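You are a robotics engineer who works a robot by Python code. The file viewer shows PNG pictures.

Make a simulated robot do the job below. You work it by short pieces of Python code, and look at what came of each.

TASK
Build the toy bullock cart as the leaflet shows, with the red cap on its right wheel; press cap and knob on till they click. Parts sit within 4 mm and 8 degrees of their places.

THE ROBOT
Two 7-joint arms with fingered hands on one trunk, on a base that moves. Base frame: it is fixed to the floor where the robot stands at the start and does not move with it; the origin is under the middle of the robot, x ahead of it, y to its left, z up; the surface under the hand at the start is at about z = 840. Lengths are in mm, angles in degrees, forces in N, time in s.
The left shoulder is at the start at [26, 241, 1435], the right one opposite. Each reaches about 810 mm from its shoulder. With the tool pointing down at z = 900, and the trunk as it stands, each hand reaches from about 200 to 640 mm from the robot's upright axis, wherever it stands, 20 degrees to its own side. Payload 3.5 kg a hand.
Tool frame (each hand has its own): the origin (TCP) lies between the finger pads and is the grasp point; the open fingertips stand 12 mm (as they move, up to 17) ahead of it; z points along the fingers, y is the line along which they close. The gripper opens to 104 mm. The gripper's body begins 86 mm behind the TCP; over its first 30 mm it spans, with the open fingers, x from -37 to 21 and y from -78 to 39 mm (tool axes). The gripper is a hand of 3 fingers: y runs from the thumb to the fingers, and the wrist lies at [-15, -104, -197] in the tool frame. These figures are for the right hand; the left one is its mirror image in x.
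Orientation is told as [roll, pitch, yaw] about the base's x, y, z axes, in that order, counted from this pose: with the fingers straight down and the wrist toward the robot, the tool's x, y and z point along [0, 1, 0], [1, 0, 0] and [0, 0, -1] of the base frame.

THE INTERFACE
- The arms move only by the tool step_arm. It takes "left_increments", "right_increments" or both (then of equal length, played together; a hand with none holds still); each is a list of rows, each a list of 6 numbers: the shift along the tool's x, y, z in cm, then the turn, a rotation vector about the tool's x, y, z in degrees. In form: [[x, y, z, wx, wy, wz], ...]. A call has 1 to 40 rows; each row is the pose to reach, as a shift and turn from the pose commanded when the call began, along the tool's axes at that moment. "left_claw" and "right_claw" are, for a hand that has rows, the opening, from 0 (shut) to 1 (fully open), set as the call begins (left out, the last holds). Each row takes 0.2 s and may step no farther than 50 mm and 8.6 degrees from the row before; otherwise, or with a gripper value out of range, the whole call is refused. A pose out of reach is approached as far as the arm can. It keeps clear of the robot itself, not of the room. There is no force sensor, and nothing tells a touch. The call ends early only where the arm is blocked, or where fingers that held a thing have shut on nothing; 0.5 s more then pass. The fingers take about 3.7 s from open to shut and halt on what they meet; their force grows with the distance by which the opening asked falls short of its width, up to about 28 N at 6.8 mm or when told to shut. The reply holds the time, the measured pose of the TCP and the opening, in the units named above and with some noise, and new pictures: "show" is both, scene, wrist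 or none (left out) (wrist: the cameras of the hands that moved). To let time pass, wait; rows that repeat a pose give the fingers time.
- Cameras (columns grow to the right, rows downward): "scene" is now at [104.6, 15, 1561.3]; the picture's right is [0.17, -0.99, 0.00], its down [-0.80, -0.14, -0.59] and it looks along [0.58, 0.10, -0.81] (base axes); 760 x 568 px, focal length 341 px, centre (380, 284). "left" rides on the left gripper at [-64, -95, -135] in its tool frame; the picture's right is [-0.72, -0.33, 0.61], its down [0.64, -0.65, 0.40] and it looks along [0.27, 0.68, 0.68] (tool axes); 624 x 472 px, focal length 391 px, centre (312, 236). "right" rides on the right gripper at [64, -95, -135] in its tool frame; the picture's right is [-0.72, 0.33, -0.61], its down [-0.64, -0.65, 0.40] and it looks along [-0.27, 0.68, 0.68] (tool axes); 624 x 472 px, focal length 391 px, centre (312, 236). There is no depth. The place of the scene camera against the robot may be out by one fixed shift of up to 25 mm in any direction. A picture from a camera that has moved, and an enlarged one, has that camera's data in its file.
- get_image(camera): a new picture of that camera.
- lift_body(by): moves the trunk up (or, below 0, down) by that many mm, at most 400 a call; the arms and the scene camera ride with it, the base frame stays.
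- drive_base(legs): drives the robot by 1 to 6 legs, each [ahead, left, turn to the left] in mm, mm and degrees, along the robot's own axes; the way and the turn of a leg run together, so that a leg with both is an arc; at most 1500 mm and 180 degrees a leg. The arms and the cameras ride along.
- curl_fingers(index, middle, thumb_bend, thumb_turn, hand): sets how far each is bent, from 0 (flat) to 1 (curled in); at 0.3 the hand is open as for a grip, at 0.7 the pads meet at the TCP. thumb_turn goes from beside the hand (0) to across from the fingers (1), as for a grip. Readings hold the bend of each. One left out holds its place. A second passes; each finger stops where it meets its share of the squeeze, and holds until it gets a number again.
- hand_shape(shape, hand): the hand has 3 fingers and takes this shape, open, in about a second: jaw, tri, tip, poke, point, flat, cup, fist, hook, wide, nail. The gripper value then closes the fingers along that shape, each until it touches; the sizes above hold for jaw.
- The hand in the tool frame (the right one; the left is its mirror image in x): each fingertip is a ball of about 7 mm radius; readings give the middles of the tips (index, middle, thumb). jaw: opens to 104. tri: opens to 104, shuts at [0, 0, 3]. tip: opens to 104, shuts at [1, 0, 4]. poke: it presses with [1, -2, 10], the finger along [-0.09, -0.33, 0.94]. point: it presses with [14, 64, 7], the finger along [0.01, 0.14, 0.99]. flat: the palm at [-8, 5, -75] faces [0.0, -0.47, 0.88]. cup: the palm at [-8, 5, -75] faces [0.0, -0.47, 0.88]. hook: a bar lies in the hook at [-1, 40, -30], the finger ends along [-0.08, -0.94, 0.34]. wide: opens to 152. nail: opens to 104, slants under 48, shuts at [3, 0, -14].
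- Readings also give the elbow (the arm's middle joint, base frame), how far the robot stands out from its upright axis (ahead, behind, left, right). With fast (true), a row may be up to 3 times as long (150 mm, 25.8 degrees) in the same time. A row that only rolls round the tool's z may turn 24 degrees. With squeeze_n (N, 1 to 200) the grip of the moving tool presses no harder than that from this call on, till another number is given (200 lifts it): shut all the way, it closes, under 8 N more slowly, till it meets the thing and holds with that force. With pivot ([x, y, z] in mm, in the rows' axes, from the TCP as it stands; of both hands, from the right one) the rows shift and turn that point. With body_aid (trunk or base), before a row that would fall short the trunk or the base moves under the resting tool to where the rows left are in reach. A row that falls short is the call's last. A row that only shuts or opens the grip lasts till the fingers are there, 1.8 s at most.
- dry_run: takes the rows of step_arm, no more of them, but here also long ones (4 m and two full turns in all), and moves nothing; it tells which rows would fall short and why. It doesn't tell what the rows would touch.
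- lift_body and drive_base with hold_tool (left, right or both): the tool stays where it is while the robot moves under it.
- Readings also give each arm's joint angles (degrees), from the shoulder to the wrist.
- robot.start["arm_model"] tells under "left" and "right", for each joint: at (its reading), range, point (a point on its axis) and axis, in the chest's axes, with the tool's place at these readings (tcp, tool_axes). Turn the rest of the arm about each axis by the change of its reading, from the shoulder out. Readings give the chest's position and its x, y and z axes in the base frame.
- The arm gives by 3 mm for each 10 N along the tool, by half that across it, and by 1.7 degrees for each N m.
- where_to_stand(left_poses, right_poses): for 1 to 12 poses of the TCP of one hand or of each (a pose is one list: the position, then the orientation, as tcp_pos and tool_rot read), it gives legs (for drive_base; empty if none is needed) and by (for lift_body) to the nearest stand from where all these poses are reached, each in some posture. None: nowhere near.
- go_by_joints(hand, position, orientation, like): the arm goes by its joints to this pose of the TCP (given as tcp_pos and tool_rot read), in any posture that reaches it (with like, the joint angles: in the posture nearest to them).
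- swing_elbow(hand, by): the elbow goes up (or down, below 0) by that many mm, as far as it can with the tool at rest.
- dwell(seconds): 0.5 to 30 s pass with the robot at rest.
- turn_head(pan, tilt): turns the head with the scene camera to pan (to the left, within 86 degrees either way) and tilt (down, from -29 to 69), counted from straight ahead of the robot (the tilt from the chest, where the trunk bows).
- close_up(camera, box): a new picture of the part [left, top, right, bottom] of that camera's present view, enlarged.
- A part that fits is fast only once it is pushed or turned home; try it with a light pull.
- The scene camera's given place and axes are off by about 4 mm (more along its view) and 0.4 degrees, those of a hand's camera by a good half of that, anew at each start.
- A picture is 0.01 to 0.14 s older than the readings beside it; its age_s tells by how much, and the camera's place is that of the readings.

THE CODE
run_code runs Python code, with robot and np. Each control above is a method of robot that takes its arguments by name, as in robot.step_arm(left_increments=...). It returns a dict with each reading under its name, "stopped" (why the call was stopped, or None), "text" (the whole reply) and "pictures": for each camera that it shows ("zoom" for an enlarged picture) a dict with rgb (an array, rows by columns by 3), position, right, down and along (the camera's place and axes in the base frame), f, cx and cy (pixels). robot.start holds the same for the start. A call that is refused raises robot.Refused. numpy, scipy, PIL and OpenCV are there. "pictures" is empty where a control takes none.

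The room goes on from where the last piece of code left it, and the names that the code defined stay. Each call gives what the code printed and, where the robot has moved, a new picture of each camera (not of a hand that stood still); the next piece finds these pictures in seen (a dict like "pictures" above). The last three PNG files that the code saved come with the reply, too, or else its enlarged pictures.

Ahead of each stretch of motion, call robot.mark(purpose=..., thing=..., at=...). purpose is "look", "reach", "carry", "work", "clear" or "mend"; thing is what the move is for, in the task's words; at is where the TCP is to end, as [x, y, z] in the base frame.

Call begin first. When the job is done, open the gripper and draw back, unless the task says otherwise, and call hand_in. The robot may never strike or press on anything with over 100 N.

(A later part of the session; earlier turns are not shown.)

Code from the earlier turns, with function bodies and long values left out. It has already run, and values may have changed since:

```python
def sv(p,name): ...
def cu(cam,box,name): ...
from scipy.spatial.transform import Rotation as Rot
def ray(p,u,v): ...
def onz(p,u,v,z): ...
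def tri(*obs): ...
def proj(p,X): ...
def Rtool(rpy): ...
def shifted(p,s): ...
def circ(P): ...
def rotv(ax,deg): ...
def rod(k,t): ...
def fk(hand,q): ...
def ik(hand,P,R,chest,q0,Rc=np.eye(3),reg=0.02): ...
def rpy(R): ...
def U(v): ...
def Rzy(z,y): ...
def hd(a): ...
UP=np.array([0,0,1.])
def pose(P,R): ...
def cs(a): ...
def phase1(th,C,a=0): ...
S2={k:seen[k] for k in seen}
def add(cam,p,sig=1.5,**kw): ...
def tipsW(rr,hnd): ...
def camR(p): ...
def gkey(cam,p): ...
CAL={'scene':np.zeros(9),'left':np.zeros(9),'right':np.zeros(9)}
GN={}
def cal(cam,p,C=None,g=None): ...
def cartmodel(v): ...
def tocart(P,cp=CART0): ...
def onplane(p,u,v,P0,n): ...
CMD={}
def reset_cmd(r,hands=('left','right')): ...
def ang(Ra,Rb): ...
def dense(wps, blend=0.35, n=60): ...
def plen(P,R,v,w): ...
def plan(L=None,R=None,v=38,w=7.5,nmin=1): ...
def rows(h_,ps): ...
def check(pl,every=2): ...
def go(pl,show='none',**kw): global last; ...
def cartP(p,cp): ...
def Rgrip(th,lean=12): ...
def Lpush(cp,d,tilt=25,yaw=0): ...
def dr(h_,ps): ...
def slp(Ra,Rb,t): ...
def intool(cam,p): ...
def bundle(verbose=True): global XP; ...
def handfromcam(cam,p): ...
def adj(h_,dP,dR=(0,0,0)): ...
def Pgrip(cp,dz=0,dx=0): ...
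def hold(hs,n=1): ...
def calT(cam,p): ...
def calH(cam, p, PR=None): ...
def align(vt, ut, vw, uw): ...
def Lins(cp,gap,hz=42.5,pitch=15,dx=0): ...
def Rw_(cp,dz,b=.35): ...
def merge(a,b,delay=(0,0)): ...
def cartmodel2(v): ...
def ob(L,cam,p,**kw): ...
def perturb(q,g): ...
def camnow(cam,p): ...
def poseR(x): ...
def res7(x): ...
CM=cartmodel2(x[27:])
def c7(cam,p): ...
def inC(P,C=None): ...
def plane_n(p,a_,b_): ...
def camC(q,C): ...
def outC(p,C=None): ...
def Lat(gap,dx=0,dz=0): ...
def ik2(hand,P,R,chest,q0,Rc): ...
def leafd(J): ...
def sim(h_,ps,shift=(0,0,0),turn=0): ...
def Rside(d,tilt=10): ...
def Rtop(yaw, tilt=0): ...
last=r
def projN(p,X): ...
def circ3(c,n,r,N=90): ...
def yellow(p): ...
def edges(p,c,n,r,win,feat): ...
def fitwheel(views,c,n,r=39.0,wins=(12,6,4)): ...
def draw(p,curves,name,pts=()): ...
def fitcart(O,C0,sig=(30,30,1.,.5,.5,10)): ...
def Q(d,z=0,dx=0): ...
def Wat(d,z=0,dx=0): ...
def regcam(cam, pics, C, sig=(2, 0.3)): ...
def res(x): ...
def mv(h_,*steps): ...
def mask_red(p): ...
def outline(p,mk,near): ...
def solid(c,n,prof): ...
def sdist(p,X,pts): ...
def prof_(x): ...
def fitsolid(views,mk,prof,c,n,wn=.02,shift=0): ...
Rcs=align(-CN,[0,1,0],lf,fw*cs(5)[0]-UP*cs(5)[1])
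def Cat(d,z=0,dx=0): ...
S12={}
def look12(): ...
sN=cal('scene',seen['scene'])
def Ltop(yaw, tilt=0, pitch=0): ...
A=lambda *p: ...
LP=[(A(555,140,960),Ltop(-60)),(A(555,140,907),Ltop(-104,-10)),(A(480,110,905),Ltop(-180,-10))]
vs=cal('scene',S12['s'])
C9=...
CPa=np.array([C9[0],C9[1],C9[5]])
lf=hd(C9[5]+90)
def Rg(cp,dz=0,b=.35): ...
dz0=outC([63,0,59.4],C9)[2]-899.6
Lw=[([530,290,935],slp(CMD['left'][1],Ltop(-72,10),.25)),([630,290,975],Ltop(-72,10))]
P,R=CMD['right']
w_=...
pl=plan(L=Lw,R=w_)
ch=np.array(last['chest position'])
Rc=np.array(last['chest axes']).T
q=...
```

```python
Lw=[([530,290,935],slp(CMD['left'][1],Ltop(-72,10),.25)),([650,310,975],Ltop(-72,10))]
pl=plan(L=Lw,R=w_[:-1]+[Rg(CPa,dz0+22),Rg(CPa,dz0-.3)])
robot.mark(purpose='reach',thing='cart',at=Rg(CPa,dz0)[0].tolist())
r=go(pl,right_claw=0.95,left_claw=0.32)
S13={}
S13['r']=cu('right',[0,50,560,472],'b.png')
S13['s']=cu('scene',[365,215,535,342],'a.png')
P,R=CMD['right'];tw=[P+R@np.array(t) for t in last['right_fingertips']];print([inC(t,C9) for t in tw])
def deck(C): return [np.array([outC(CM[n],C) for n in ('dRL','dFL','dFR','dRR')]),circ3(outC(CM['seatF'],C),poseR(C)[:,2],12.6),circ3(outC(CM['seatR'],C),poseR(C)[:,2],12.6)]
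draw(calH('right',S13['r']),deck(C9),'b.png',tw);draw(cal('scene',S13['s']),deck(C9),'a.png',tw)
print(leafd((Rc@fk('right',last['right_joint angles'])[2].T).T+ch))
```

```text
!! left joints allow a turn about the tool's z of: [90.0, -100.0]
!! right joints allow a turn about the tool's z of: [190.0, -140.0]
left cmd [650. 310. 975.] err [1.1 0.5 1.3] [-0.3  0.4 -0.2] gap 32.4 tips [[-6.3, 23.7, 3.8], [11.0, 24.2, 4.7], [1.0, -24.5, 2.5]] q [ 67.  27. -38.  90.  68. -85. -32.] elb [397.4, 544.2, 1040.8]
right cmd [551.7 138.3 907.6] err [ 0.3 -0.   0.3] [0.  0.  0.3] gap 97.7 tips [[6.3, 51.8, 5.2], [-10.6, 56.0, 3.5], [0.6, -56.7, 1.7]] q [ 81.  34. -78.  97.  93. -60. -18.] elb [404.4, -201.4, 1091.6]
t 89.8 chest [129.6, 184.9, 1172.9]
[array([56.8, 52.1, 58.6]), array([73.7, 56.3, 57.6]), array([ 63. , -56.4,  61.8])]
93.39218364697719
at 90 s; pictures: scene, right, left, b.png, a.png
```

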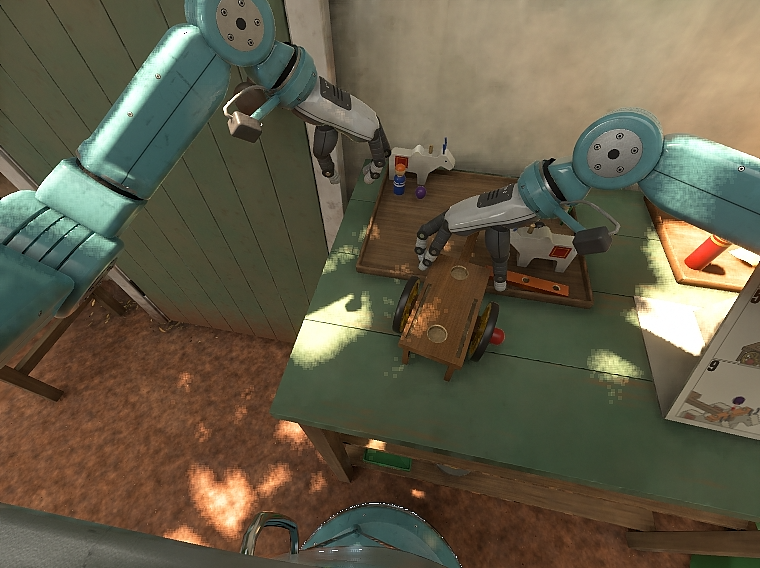

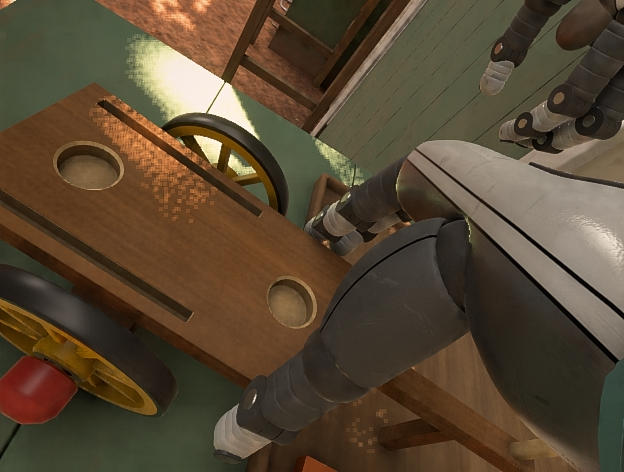

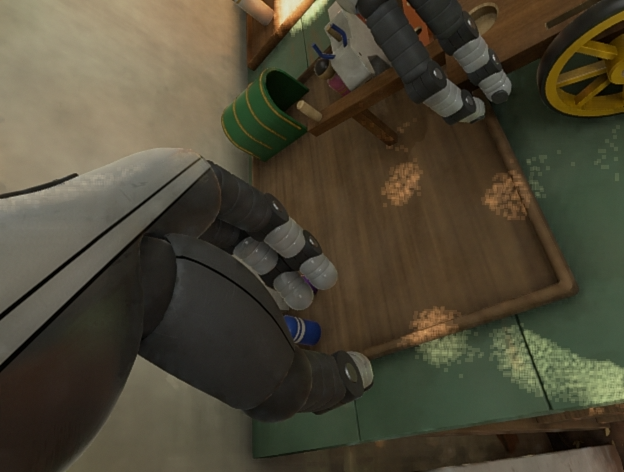

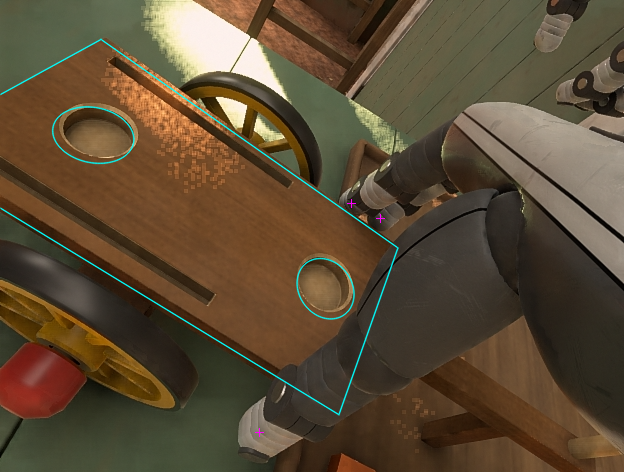

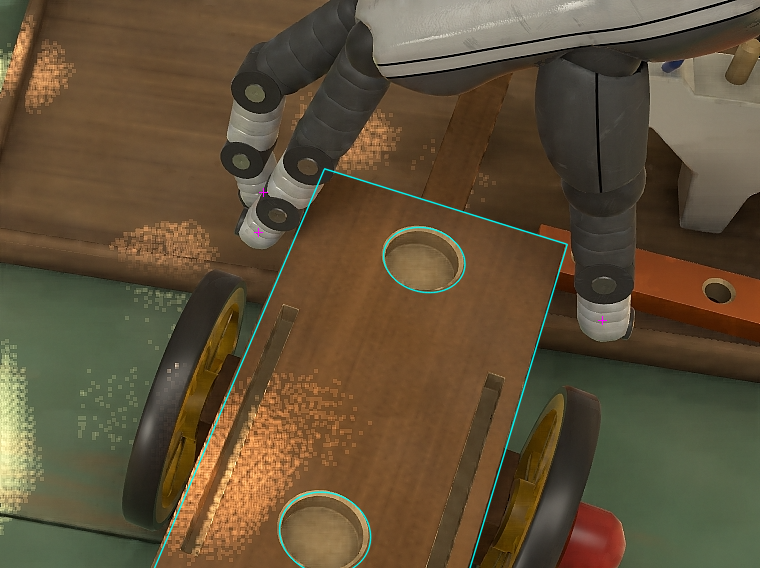

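```python
r=go(hold(['right']),right_claw=0,squeeze_n=200)
CP2=np.array([485,162,-92.])
def Rg2(cp,dz=0,lean=7,b=.35):
    R=Rgrip(cp[2],lean);return (cartP([61,0,59.6+dz],cp)-4*R[:,2],R,b)
w_=[Rg2(CPa,24),Rg2([446,210,-24],32,8),Rg2([428,228,-35],32,8.5),Rg2([458,194,-57],30,9),Rg2([483,164,-89],18,9.4),Rg2(CP2,1.3,9.4)]
sim('right',w_);pl=plan(R=w_,v=22,w=7);print(robot.dry_run(right_increments=rows('right',pl['right']))['text'])
if 70<r['right_finger_gap']<82:
    robot.mark(purpose='carry',thing='cart',at=w_[-1][0].tolist())
    r=go(pl)
    S13['r']=cu('right',[0,50,560,472],'b.png')
    S13['s']=cu('scene',[365,235,575,392],'a.png')
```

```text
!! right joints allow a turn about the tool's z of: [190.0, -140.0]
left cmd [650. 310. 975.] err [1.  0.6 1.2] [-0.3  0.4 -0.1] gap 32.4 
right cmd [551.7 138.3 907.6] err [ 0.1 -0.7  1.1] [ 0.1 -0.   0.2] gap 81.0 tips [[6.5, 47.3, 5.2], [-10.8, 46.0, 4.7], [0.4, -42.6, 3.9]] q [ 81.  34. -77.  97.  93. -60. -18.] elb [403.2, -202.4, 1092.0]
t 91.5 chest [129.5, 184.8, 1172.9]
   [552. 138. 928.] q [ 83  34 -77  97  94 -62 -16] 0.0 elb [ 406. -202. 1101.] wr [ 565.   28. 1121.] leaf 95 table 253
   [502. 185. 936.] q [ 83  32 -79 112  78 -59  14] 0.0 elb [ 411. -192. 1101.] wr [ 498.   72. 1129.] leaf 107 table 262
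   [478. 193. 936.] q [ 82  32 -80 121  64 -63  37] 0.0 elb [ 409. -192. 1095.] wr [ 455.   82. 1128.] leaf 126 table 256
   [492. 142. 934.] q [ 79  40 -78 129  51 -71  59] 0.0 elb [ 386. -227. 1089.] wr [ 429.   47. 1126.] leaf 135 table 250
   [484. 102. 922.] q [ 86  40 -91 138  39 -88 101] 0.0 elb [ 394. -226. 1114.] wr [ 380.   53. 1114.] leaf 146 table 241
   [483. 100. 905.] q [  98   37 -107  138   38  -82  114] 0.0 elb [ 407. -214. 1159.] wr [ 377.   57. 1097.] leaf 163 table 258
every row is in reach
right fingertips at the last pose, as now bent (base frame): [[529.0, 105.0, 900.0], [528.0, 88.0, 899.0], [440.0, 103.0, 902.0]]
!! right joints allow a turn about the tool's z of: [70.0, -260.0]
left cmd [650. 310. 975.] err [0.7 0.7 1. ] [-0.3  0.4 -0.1] gap 32.4 
right cmd [482.8 100.4 904.8] err [-1.2  0.8  0.2] [ 0.2 -0.1  0.1] gap 79.7 tips [[4.8, 46.0, 5.9], [-10.8, 46.0, 4.7], [-0.5, -42.6, 3.9]] q [ 74.  38. -82. 138.  32. -95.  97.] elb [381.8, -220.7, 1062.0]
t 95.3 chest [129.5, 184.9, 1172.4]
at 95 s; pictures: scene, right, b.png, a.png
```

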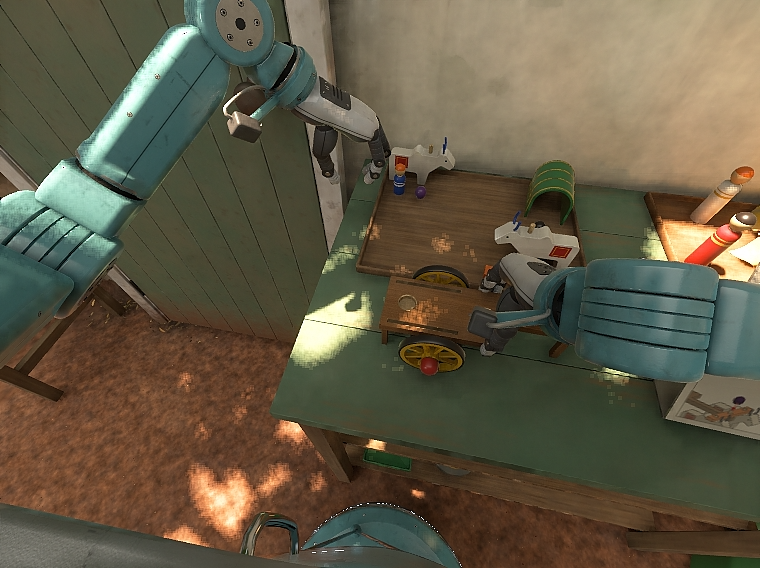

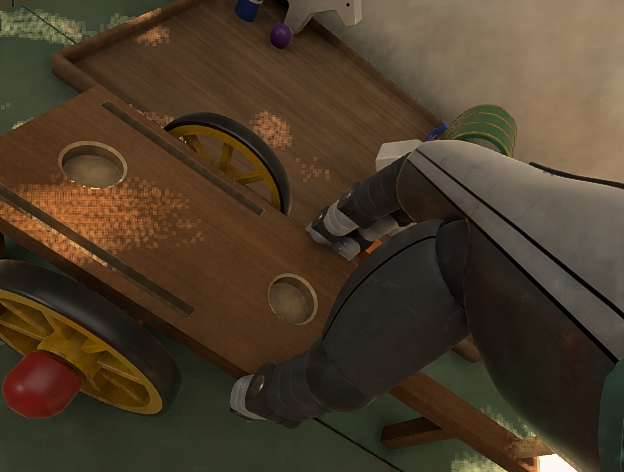

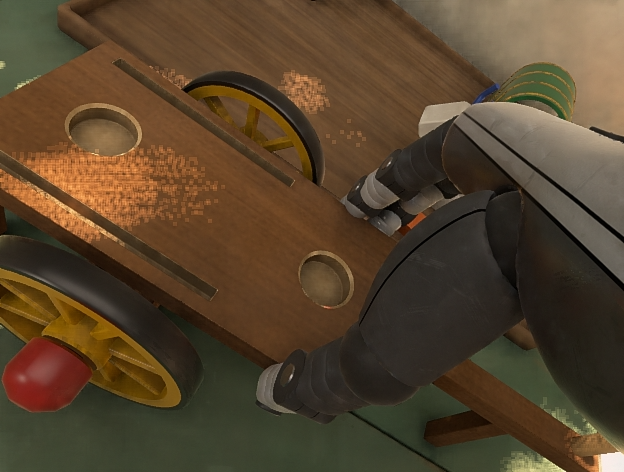

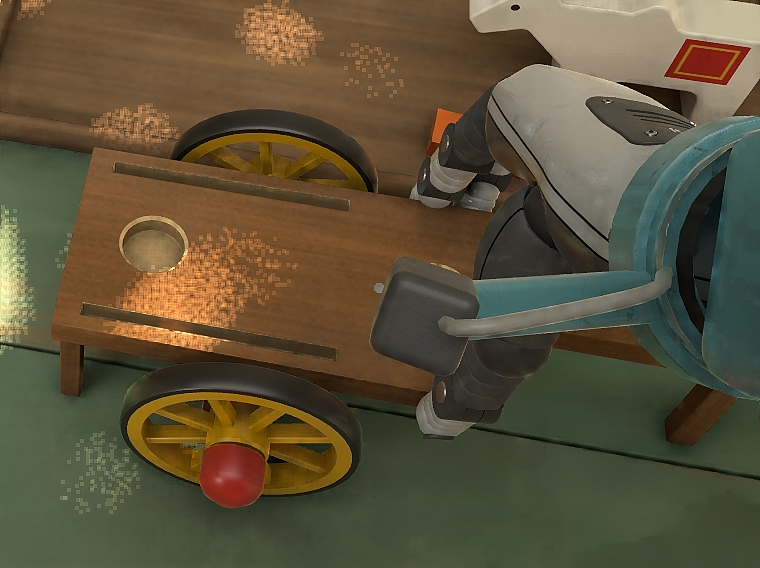

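```python
vs=cal('scene',S13['s'])
C13=fitcart([(vs,dict(dRL=(93,147),dRR=(51,324),seatR=(154,244),slLr=(116,162),slLri=(112,173),slLf=(350,199),slLfi=(350,211),slRr=(84,303),slRro=(81,315),slRf=(336,348),slRfo=(336,360)))],np.array([485,162,841.5,0,0,-92.]),sig=(30,30,1,1,1,10))
c1,n1,ne,er=fitwheel([vs],outC([0,-60,39.6],C13),-hd(C13[5]+90),wins=(16,10,6,4));print(inC(c1,C13),100*poseR(C13).T@n1,ne,er)
draw(vs,[circ3(c1,n1,39)]+deck(C13),'a.png')
```

```text
cart [488.78, 164.38, 841.37, 0.03, -0.6, -92.57] rms 0.84
[  0.6 -60.5  39. ] [   0.9 -100.    -0. ] [81] 0.014313587821337178
at 95 s; pictures: a.png
```

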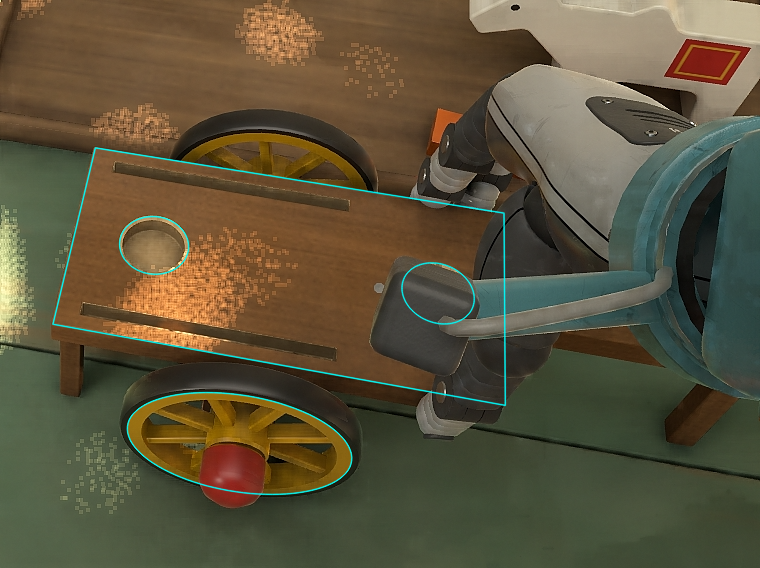

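```python
P,R=CMD['right'];Rpark=Rzy(hd(60)*cs(25)[0]-UP*cs(25)[1],hd(-30))
w_=[(P+[0,-4,55],R),([455,45,985],slp(R,Rpark,.45)),([405,-30,945],Rpark)]
sim('right',w_);pl=plan(R=w_);pl['right']=[CMD['right']]*3+pl['right']
t_=robot.dry_run(right_increments=rows('right',pl['right']))['text'];print(t_)
for Pr,Rr in pl['right']: print(inC(Pr+Rr@[-11,57,4],C13),inC(Pr+Rr@[0,-57,3],C13))
if t_.startswith('every'):
    robot.mark(purpose='clear',thing='cart',at=[405,-30,945])
    r=go(pl,right_claw=0.92)
    S14={}
    S14['c']=cu('scene',[370,250,620,437],'a.png')
    S14['l']=cu('left',[210,0,420,159],'b.png')
```

```text
[483.  96. 960.] q [ 107   39 -103  140   50  -83  112] 0.0 elb [ 401. -222. 1200.] wr [ 377.   53. 1152.] leaf 155 table 259
   [455  45 985] q [ 119   65 -119  143   47  -50  116] 54.2 elb [ 293. -319. 1208.] wr [ 388.  -64. 1146.] leaf 182 table 307
   [405 -30 945] q [ 111  115 -146  143  -42   -8  171] 45.2 elb [  45. -336. 1122.] wr [ 257. -195. 1007.] leaf 140 table 178
right hand would fall short: row 6, 7, 8, 9, 10, 11, 12, 13, 14 (row 6: joint 4 at its end (1 is at the shoulder); short by 14.0 mm and 5.0 degrees; the last pose is in reach with the trunk moved by 50.0 mm; with body_aid the robot looks for a place from which the rows are in reach)
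right fingertips at the last pose, as now bent (base frame): [[448.0, -47.0, 947.0], [444.0, -54.0, 934.0], [369.0, -6.0, 944.0]]
[74.4 54.1 56.9] [ 64.9 -60.   59.9]
[74.4 54.1 56.9] [ 64.9 -60.   59.9]
[74.4 54.1 56.9] [ 64.9 -60.   59.9]
[76.  54.1 75.3] [ 66.4 -60.   78.2]
[ 84.2  51.8 109.6] [ 72.7 -62.1 111.9]
[100.8  44.7 120.9] [ 83.4 -68.5 121.8]
[117.   37.5 127.2] [ 93.7 -74.7 127.5]
[133.5  29.6 130.9] [104.3 -81.2 131.2]
[150.9  20.3 128.6] [115.9 -88.7 129.7]
[169.   10.  121.5] [128.4 -97.1 123.9]
[187.3  -1.  111.7] [ 141.5 -105.9  116.2]
[205.4 -12.  101.5] [ 154.7 -114.5  108.7]
[219.2 -20.5  93.6] [ 165.1 -121.   103.3]
[226.1 -24.8  89.6] [ 170.3 -124.3  100.7]
at 95 s; pictures: scene
```

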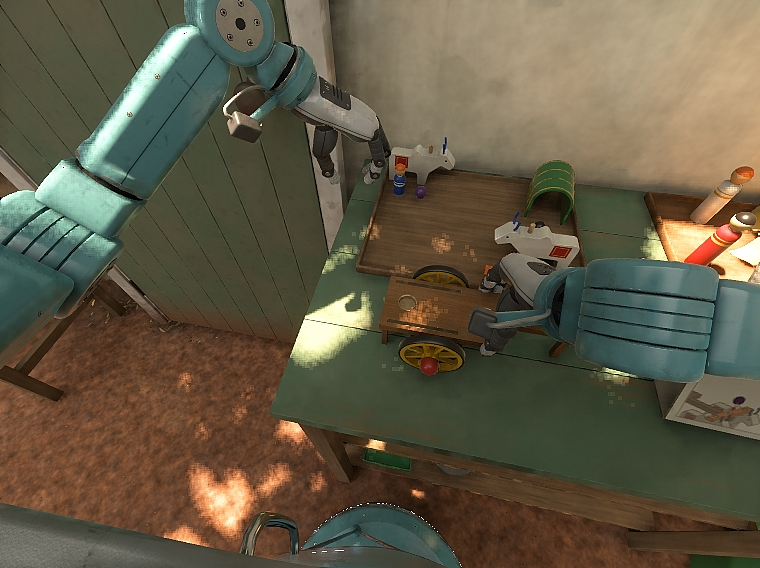

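```python
Rpark=Rzy(hd(55)*cs(8)[0]-UP*cs(8)[1],hd(-35))
w_=[(P+[3,-3,45],slp(R,Rpark,.08)),([505,70,962],slp(R,Rpark,.55)),([465,30,950],slp(R,Rpark,.93)),([400,-35,915],Rpark)]
sim('right',w_);pl=plan(R=w_);pl['right']=[CMD['right']]*3+pl['right']
t_=robot.dry_run(right_increments=rows('right',pl['right']))['text'];print(t_)
for Pr,Rr in pl['right']: print(inC(Pr+Rr@[-11,57,4],C13),inC(Pr+Rr@[-20,55,-40],C13),inC(Pr+Rr@[0,-57,3],C13),Pr+Rr@[-15,-104,-197])
```

```text
[486.  97. 950.] q [ 100   42 -100  142   42  -83  114] 0.0 elb [ 392. -237. 1167.] wr [ 372.   40. 1133.] leaf 154 table 254
   [505  70 962] q [  87   64 -106  143    0  -56  145] 19.1 elb [ 303. -313. 1127.] wr [ 362.  -48. 1060.] leaf 167 table 221
   [465  30 950] q [-21  47 -18 143 -37 -28 146] 8.1 elb [  68. -269.  970.] wr [274. -80. 966.] leaf 151 table 139
   [400 -35 915] q [-49  26   9 138 -31   5 137] 0.0 elb [ -64. -190. 1000.] wr [ 201. -137.  927.] leaf 162 table 140
right hand would fall short: row 6, 7, 8, 9, 10, 11, 12, 13, 14, 15, 16, 17 (row 6: joint 4 at its end (1 is at the shoulder); short by 4.0 mm and 4.0 degrees; another posture of the arm reaches the last pose; with body_aid the robot looks for a place from which the rows are in reach)
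right fingertips at the last pose, as now bent (base frame): [[441.0, -56.0, 920.0], [438.0, -60.0, 904.0], [366.0, -7.0, 915.0]]
[74.4 54.1 56.9] [91.  52.3 98.7] [ 64.9 -60.   59.9] [ 377.3   57.1 1096.8]
[74.4 54.1 56.9] [91.  52.3 98.7] [ 64.9 -60.   59.9] [ 377.3   57.1 1096.8]
[74.4 54.1 56.9] [91.  52.3 98.7] [ 64.9 -60.   59.9] [ 377.3   57.1 1096.8]
[76.5 55.3 75.4] [ 94.6  52.7 116.5] [ 65.2 -58.7  77.5] [ 375.2   50.1 1111.8]
[82.4 58.4 99.9] [104.5  53.8 138.8] [ 66.5 -55.  100.1] [ 369.9   32.1 1126.3]
[ 89.5  61.9 106. ] [115.6  55.1 141.9] [ 68.4 -50.6 104.6] [ 364.    13.1 1119.7]
[ 96.8  65.3 108.6] [126.4  56.1 141.1] [ 70.3 -46.1 106.4] [ 358.    -4.1 1108.1]
[104.   68.7 110.7] [136.6  57.  139.4] [ 72.1 -41.3 108.3] [ 352.   -19.2 1094.7]
[111.8  70.2 111.9] [146.8  56.1 136.3] [ 74.6 -38.2 109.9] [ 344.5  -32.6 1079.2]
[120.8  68.  111.4] [157.6  51.6 131.2] [ 78.6 -38.5 110.5] [ 333.7  -44.7 1061.3]
[131.3  61.4 108.9] [169.3  42.7 123.9] [ 84.2 -43.  109.7] [ 319.   -55.9 1040.8]
[142.9  51.3 104.8] [181.5  30.5 114.9] [ 91.3 -50.8 107.9] [ 301.4  -65.6 1018.6]
[155.4  40.2  99.9] [193.8  17.3 104.9] [ 99.7 -59.6 105.9] [283.6 -73.8 995.6]
[177.3  20.2  89.4] [215.   -4.3  89.6] [118.1 -77.3  98.5] [257.7 -89.2 968.5]
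[202.9  -3.3  75.7] [240.1 -28.5  74.1] [ 142.5 -100.    86.1] [ 231.4 -111.2  948.8]
[222.5 -21.3  65.1] [259.4 -46.8  62.5] [ 161.4 -117.5   76.4] [ 211.6 -128.4  934.6]
[232.3 -30.3  59.8] [269.  -56.   56.6] [ 170.9 -126.2   71.5] [ 201.7 -136.9  927.6]
at 95 s; pictures: scene
```

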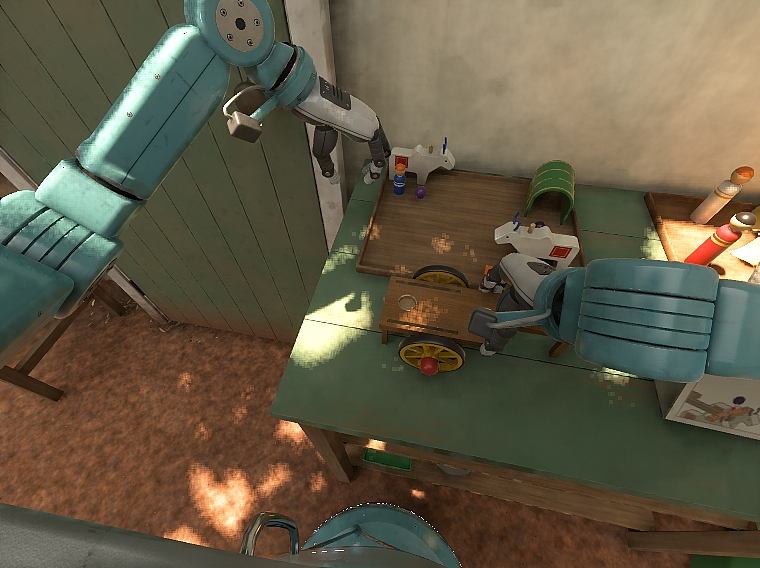

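```python
Rpark=Rzy(hd(76)*cs(8)[0]-UP*cs(8)[1],hd(-14));Rmid=slp(Rcs,Rtop(35,0),.35)
w_=[(P+[2,-3,36],rotv(UP,6)@R),([505,88,958],slp(Rtop(25,0),Rmid,.45)),([490,62,955],Rmid),([440,10,945],slp(Rmid,Rpark,.8)),([385,-35,925],Rpark)]
sim('right',w_);pl=plan(R=w_);pl['right']=[CMD['right']]*3+pl['right']
t_=robot.dry_run(right_increments=rows('right',pl['right']))['text'];print(t_)
for Pr,Rr in pl['right']: print(inC(Pr+Rr@[-11,57,4],C13),inC(Pr+Rr@[-20,55,-40],C13),inC(Pr+Rr@[0,-57,3],C13),Pr+Rr@[-15,-104,-197])
```

```text
[485.  97. 941.] q [ 98  42 -98 139  45 -81 102] 0.0 elb [ 393. -235. 1160.] wr [ 384.   43. 1133.] leaf 154 table 254
   [505  88 958] q [ 95  59 -97 136  45 -50  86] 0.0 elb [ 330. -298. 1153.] wr [ 414.  -33. 1122.] leaf 184 table 283
   [490  62 955] q [ 68  75 -86 137  15 -21 118] 0.0 elb [ 239. -340. 1118.] wr [ 380. -108. 1049.] leaf 129 table 210
   [440  10 945] q [-31  62   0 137 -13   0 137] 0.0 elb [  80. -322. 1042.] wr [ 299. -161.  973.] leaf 125 table 138
   [385 -35 925] q [-51  47  16 132 -19  20 139] 0.0 elb [ -10. -281. 1044.] wr [ 236. -201.  937.] leaf 138 table 132
every row is in reach
right fingertips at the last pose, as now bent (base frame): [[431.0, -40.0, 930.0], [430.0, -44.0, 914.0], [344.0, -21.0, 925.0]]
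[74.4 54.1 56.9] [91.  52.3 98.7] [ 64.9 -60.   59.9] [ 377.3   57.1 1096.8]
[74.4 54.1 56.9] [91.  52.3 98.7] [ 64.9 -60.   59.9] [ 377.3   57.1 1096.8]
[74.4 54.1 56.9] [91.  52.3 98.7] [ 64.9 -60.   59.9] [ 377.3   57.1 1096.8]
[73.  55.6 75.7] [ 89.6  54.7 117.5] [ 69.7 -58.8  78.6] [ 380.8   49.8 1115.5]
[70.6 62.3 97.4] [ 90.   62.7 137.9] [ 78.9 -52.   98.8] [ 390.4   23.2 1131.4]
[ 68.9  70.1 105.3] [ 92.3  71.6 143.7] [ 86.1 -43.1 103.8] [ 401.7   -6.6 1127.9]
[ 71.1  74.3 110.7] [ 98.8  76.7 146. ] [ 92.3 -38.2 106.4] [ 408.6  -35.7 1118.3]
[ 78.1  73.3 111.4] [110.1  75.5 142.8] [ 96.2 -39.7 106.4] [ 405.7  -59.2 1103.3]
[ 86.4  70.2 110. ] [122.   71.6 137.4] [ 99.  -43.5 105.8] [ 398.2  -77.9 1086.6]
[ 95.   66.7 108.3] [133.7  67.  131.1] [102.1 -47.6 105.4] [ 389.4  -94.5 1068.5]
[106.2  60.2 105.8] [147.3  59.1 123.9] [107.6 -54.3 104.8] [ 376.1 -110.7 1048.7]
[121.1  49.6 102.5] [164.   46.5 115.6] [116.7 -64.8 103.4] [ 357.  -127.1 1027.3]
[139.2  35.5  98.3] [183.1  30.1 106.4] [128.6 -78.5 101.7] [ 333.3 -143.  1004.9]
[158.9  19.1  92.9] [203.1  11.3  96. ] [142.6 -94.1  99.4] [ 307.2 -157.9  981.8]
[184.8  -6.8  82.9] [228.7 -16.5  82.1] [ 164.3 -119.2   92.2] [ 273.4 -177.7  958.7]
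[203.9 -27.8  74.3] [247.6 -38.3  71.9] [ 181.8 -139.7   84.9] [ 248.7 -193.4  944.6]
[213.5 -38.3  70. ] [257.  -49.2  66.7] [ 190.5 -150.    81.3] [ 236.4 -201.2  937.6]
at 95 s; pictures: scene
```

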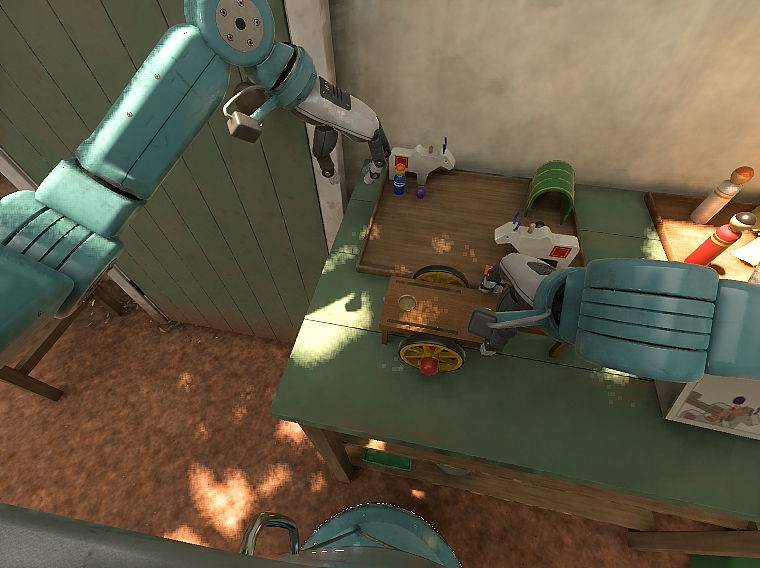

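```python
w_=[(P+[2,-3,36],rotv(UP,6)@R),([505,88,962],slp(Rtop(25,0),Rmid,.45)),([490,60,972],Rmid),([430,-5,982],slp(Rmid,Rpark,.9)),([380,-45,940],Rpark)]
sim('right',w_);pl=plan(R=w_);pl['right']=[CMD['right']]*3+pl['right']
t_=robot.dry_run(right_increments=rows('right',pl['right']))['text'];print(t_)
HP=np.array([[-11,57,4],[-14,57,-15],[-18,54,-40],[-20,40,-60],[-20,25,-80]])
dm=min(np.linalg.norm(inC(Pr+Rr@hp,C13)-[200,0,np.clip(inC(Pr+Rr@hp,C13)[2],65,88)]) for Pr,Rr in pl['right'] for hp in HP);print(dm)
if t_.startswith('every') and dm>25:
    robot.mark(purpose='clear',thing='cart',at=[380,-45,940])
    r=go(pl,right_claw=0.92)
    S14={}
    S14['c']=cu('scene',[370,250,620,437],'a.png')
    S14['l']=cu('left',[210,0,420,159],'b.png')
```

```text
[485.  97. 941.] q [ 98  42 -98 139  45 -81 102] 0.0 elb [ 393. -235. 1160.] wr [ 384.   43. 1133.] leaf 154 table 254
   [505  88 962] q [ 95  59 -96 137  46 -50  85] 0.0 elb [ 329. -299. 1155.] wr [ 414.  -33. 1126.] leaf 185 table 287
   [490  60 972] q [ 73  77 -88 139  21 -22 115] 0.0 elb [ 237. -343. 1128.] wr [ 380. -110. 1066.] leaf 136 table 227
   [430  -5 982] q [-44  62  16 142  -7   2 138] 0.0 elb [  58. -325. 1066.] wr [ 285. -174. 1002.] leaf 136 table 169
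   [380 -45 940] q [-55  47  22 134 -18  21 141] 0.0 elb [ -18. -283. 1059.] wr [ 231. -211.  952.] leaf 162 table 151
every row is in reach
right fingertips at the last pose, as now bent (base frame): [[426.0, -50.0, 945.0], [425.0, -54.0, 929.0], [339.0, -31.0, 940.0]]
26.21597655077553
!! right joints allow a turn about the tool's z of: [10.0, -290.0]
left cmd [650. 310. 975.] err [0.8 0.7 0.9] [-0.3  0.4 -0.1] gap 32.4 
right cmd [380. -45. 940.] err [-1.  -1.4  1.7] [-0.1  0.1  0. ] gap 95.8 tips [[6.2, 50.9, 4.7], [-11.5, 55.1, 3.9], [0.0, -55.2, 3.3]] q [-54.  44.  23. 135. -27.  23. 149.] elb [-23.1, -268.8, 1049.1]
t 100.7 chest [129.5, 184.8, 1172.7]
at 101 s; pictures: scene, right, a.png, b.png
```

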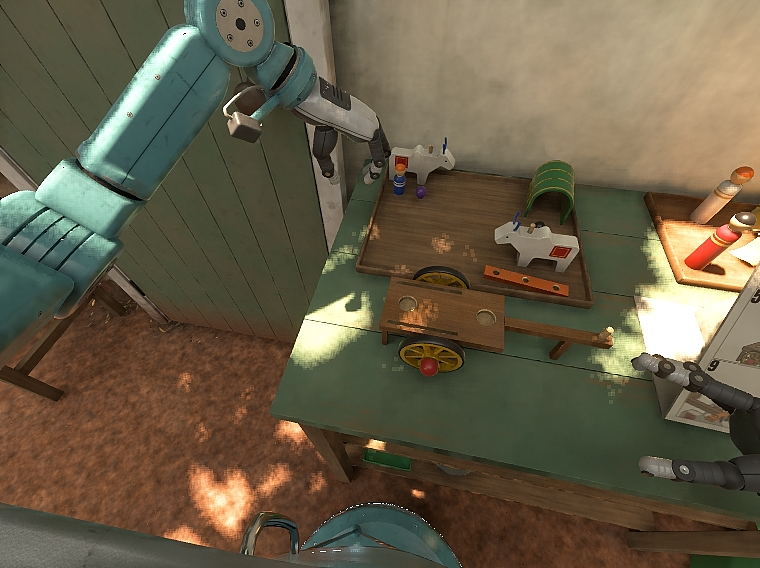

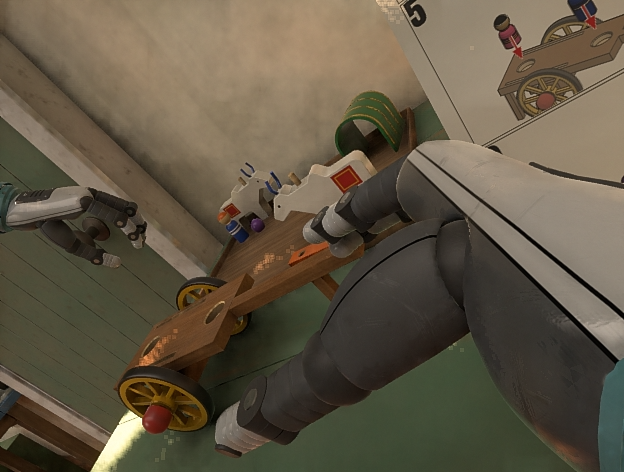

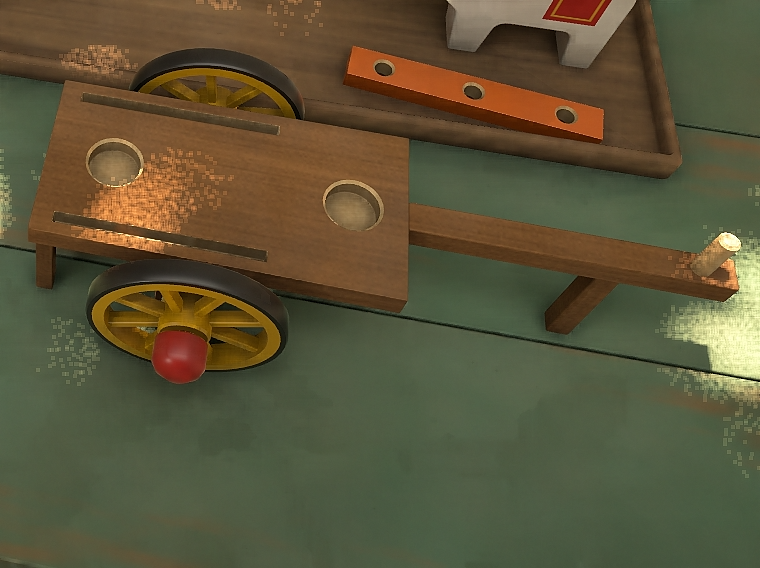

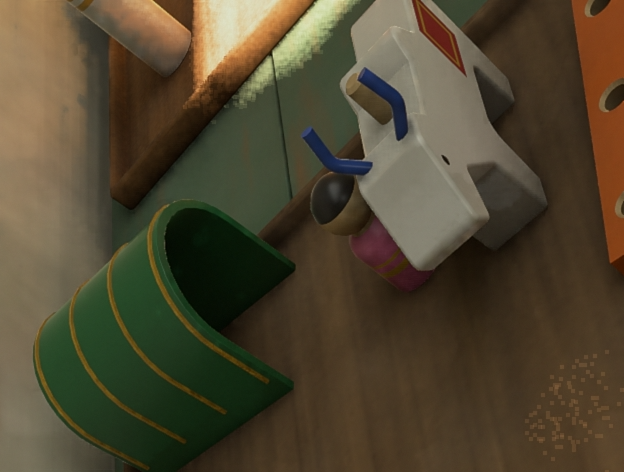

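```python
CMDold=dict(CMD);S14['lc']=calH('left',S14['l'])
print('horn tips',tri((S14['lc'],307,131),(cal('scene',S2['tray2']),290,345)),tri((S14['lc'],361,72),(cal('scene',S2['tray2']),286,395)))
robot.mark(purpose='reach',thing='passenger',at=[685,8,875])
r=robot.drive_base(legs=[[14,-68,-18]]);last=r;print(r['text']);reset_cmd(r)
S15={'scene':r['pictures']['scene']}
S15['c']=cu('scene',[210,250,440,422],'a.png')
S15['lf']=cu('scene',[470,130,760,347],'c.png')
S15['l']=cu('left',[100,100,560,448],'b.png')
```

```text
horn tips (array([653.9,  58.9, 939.1]), [1.7, 1.7]) (array([631.9,  59.6, 939. ]), [1.4, 1.4])
time_s: 102.2
left_tcp_pos: [663.3, 57.0, 974.8]
left_tool_rot: [10.0, -0.1, -90.1]
left_finger_gap: 32.4
left_shape: jaw
left_bend: [0.57, 0.57, 0.58, 1.0]
left_fingertips: [[-6.3, 23.7, 3.8], [11.0, 24.2, 4.7], [1.0, -24.5, 2.5]]
left_joint angles: [67.1, 26.7, -38.2, 90.1, 68.0, -84.7, -32.2]
left_elbow: [496.3, 359.4, 1040.9]
right_tcp_pos: [295.4, -196.8, 940.0]
right_tool_rot: [81.8, 0.2, -32.0]
right_finger_gap: 95.8
right_shape: jaw
right_bend: [0.34, 0.33, 0.34, 0.98]
right_fingertips: [[6.2, 50.9, 4.7], [-11.5, 55.1, 3.9], [0.0, -55.2, 3.3]]
right_joint angles: [-54.1, 44.3, 22.6, 134.6, -27.1, 22.5, 149.4]
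right_elbow: [-163.2, -288.3, 1051.4]
trunk travel left (down, up): [-266.0, 488.0]
robot x, y, heading: [77.1, 116.7, -17.7]
stands out: [610.0, 240.0, 437.0, 533.0]
chest position: [130.2, 100.0, 1170.9]
chest axes: [[0.9391, -0.306, -0.1564], [0.3097, 0.9508, -0.0003], [0.1488, -0.0481, 0.9877]]
head pan, tilt: [9.8, 53.9]
at 102 s; pictures: scene, right, left, a.png, c.png, b.png
```

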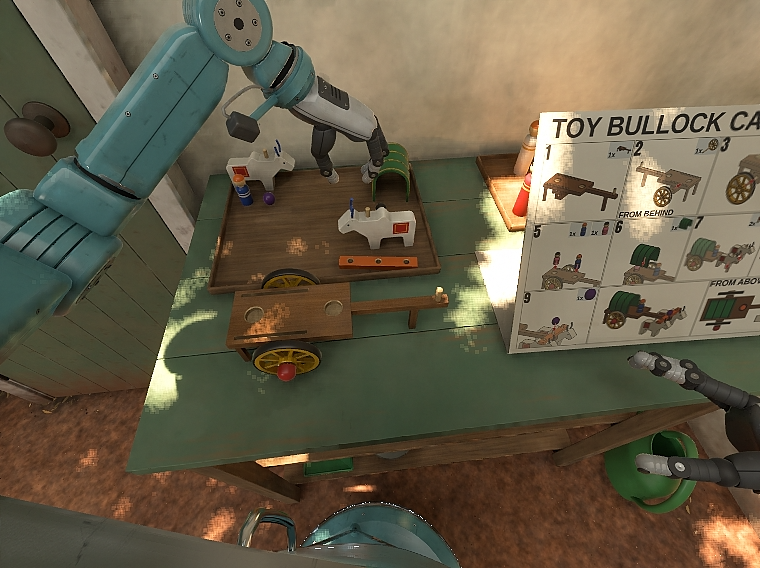

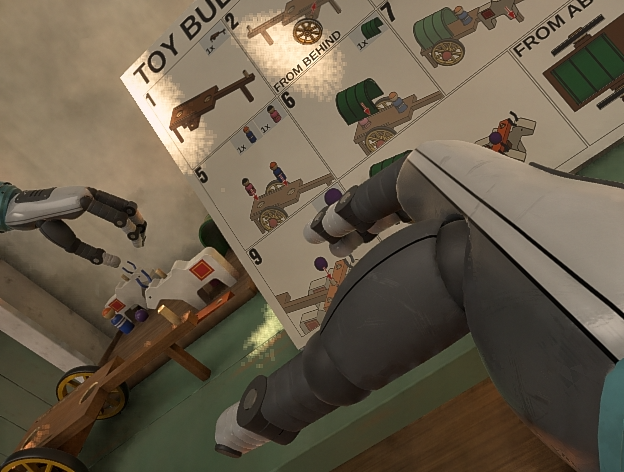

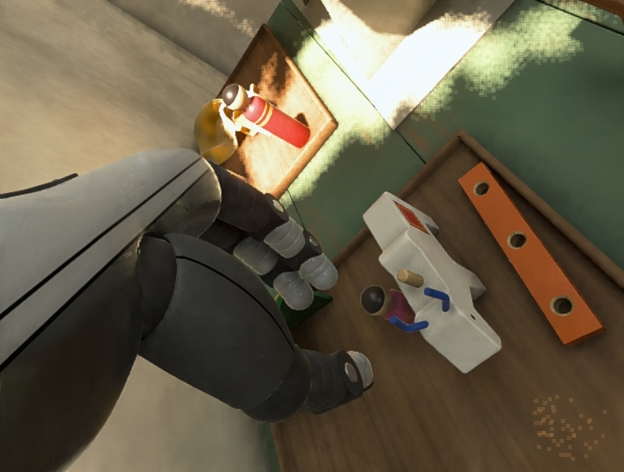

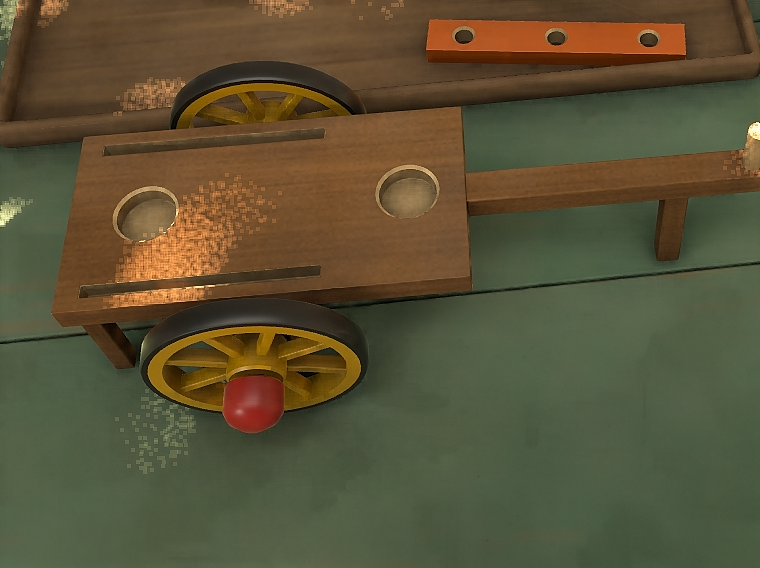

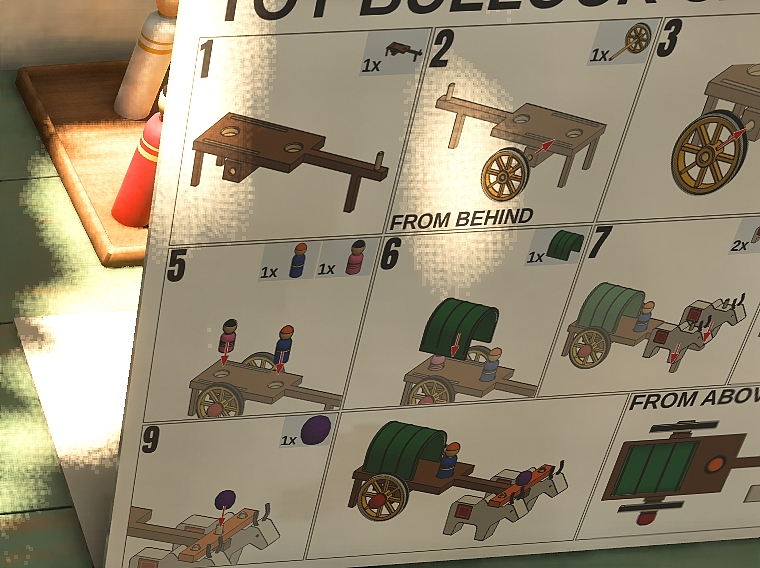

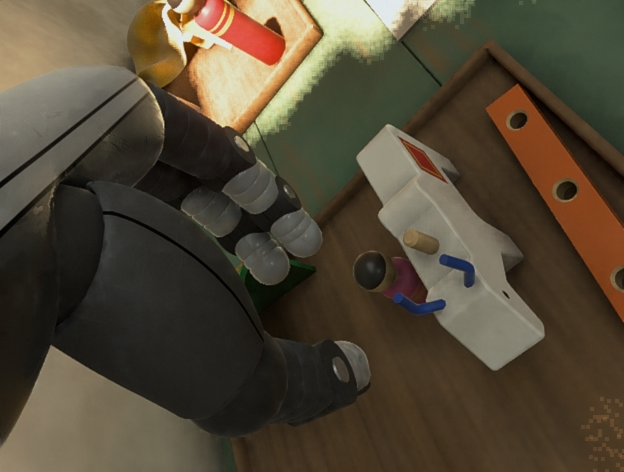

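```python
def cal(cam,p,C=None,g=None):
    C=CAL[cam] if C is None else C
    g=GN.get(gkey(cam,p),np.zeros(6)) if g is None else g
    R=camR(p);sh=C[6:9]
    if cam=='scene': sh=rotv(UP,np.degrees(np.arctan2(p['right'][1],p['right'][0]))+80.3)@sh
    o=np.array(p['position'],float)+R@C[:3]+sh+g[:3]
    R=R@Rot.from_rotvec(np.radians(C[3:6]+g[3:6])).as_matrix()
    q=dict(p);q['position']=o;q['right'],q['down'],q['along']=R.T;return q
oa=(cal('scene',S14['c']),dict(dRL=(65,81),dRR=(27,229),dFL=(409,139),dFR=(407,301),seatR=(115,162),seatF=(354,205),slLr=(83,93),slRr=(55,212),slLf=(280,126),slRf=(268,251),ppeg=(730,242)))
ob_=(cal('scene',S15['c']),dict(dRL=(83,137),dRR=(52,313),dFL=(461,106),dFR=(471,277),seatR=(146,213),seatF=(408,191),slLr=(104,146),slRr=(80,285),slLf=(325,128),slRf=(321,264),ppeg=(757,131)))
for O in ([oa],[ob_],[oa,ob_]): C15=fitcart(O,C13,sig=(30,30,1,.4,.6,10))
vl=calH('left',S15['l']);print('head',tri((vl,373,271),(S14['lc'],341,203)),'yoke holes',tri((vl,566,189),(ob_[0],556,37),(oa[0],473,91)),tri((vl,516,120),(ob_[0],649,38),(oa[0],566,116)))
Pc,Rc_=handfromcam('left',S15['l']);print(Pc-CMD['left'][0])
T=rotv(UP,-18.05);print('pred',np.array([130.2,100,0])+T@(CMDold['left'][0]+[.8,.6,1]-[129.5,184.9,0]))
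S15['l2']=cu('left',[340,240,480,346],'b.png')
```

```text
cart [487.11, 164.25, 841.1, 0.11, -0.38, -93.18] rms 0.73
cart [489.29, 166.19, 840.9, 0.08, 0.02, -93.02] rms 0.63
cart [487.22, 165.06, 842.7, 0.07, -0.23, -93.2] rms 2.03
head (array([685.5,   3.9, 881.7]), [0.2, 0.2]) yoke holes (array([593.4,  28.4, 860.2]), [0.0, 0.6, 0.6]) (array([586.3, -17. , 859. ]), [0.1, 1.1, 1.1])
[1.8 0.7 0.3]
pred [664.8  58.  976. ]
at 102 s; pictures: b.png
```

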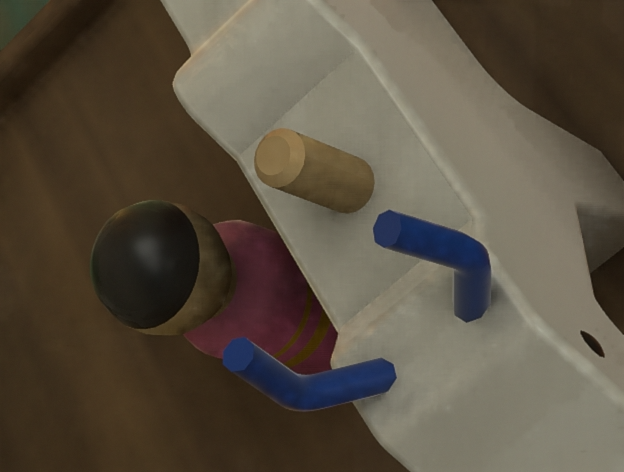

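```python
adj('left',[1.2,.6,.5]);C15=np.array([488.4,165.4,841.2,.08,-.15,-93.1])
vl=calH('left',S15['l2']);print(onz(vl,161,268,886.8),onz(vl,280,157,927.4),onz(vl,238,354,939))
PAS=np.array([685.5,7.5,866.]);Rp=Ltop(-90,-4);Pp=PAS-Rp@[2.3,0,3.5]
w_=[(Pp+[0,4,85],Rp),(Pp+[0,0,42],Rp)];sim('left',w_+[(Pp,Rp)])
r=go(plan(L=w_,v=25))
S15['l2']=cu('left',[240,220,480,402],'b.png')
S15['s']=cu('scene',[320,150,446,245],'a.png')
P,R=CMD['left'];tw=[P+R@np.array(t) for t in last['left_fingertips']]
cv=[circ3([685.5,7.5,z],UP,r_) for z,r_ in ((845.5,11),(866,11),(886.8,9.8))]
draw(calH('left',S15['l2']),cv,'b.png',tw);draw(cal('scene',S15['s']),cv,'a.png',tw)
```

```text
[684.    8.4 886.8] [642.3  35.9 927.4] [654.6  58.  939. ]
   [683.  12. 955.] q [ 79  17 -49  60  81 -81 -39] 0.0 elb [ 513.  301. 1082.] wr [ 712.  116. 1150.] leaf 270 table 212
   [683.   7. 912.] q [ 75  16 -50  58  80 -77 -42] 0.0 elb [ 507.  298. 1065.] wr [ 712.  112. 1107.] leaf 267 table 226
   [683.   7. 870.] q [ 72  15 -51  55  79 -73 -46] 0.0 elb [ 500.  294. 1048.] wr [ 712.  112. 1065.] leaf 268 table 202
!! left joints allow a turn about the tool's z of: [20.0, -150.0]
left cmd [683.4   7.5 911.7] err [-0.7 -0.5 -0.8] [-0.2 -0.3 -0.1] gap 32.4 tips [[-6.3, 23.7, 3.8], [11.0, 24.2, 4.7], [1.0, -24.5, 2.5]] q [ 71.  13. -40.  58.  72. -82. -43.] elb [499.0, 287.5, 1054.5]
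right cmd [ 295.4 -196.8  940. ] err [ 1.7 -1.7  0.7] [0. 0. 0.] gap 95.8 
t 103.9 chest [130.7, 98.0, 1172.0]
at 104 s; pictures: scene, left, b.png, a.png
```

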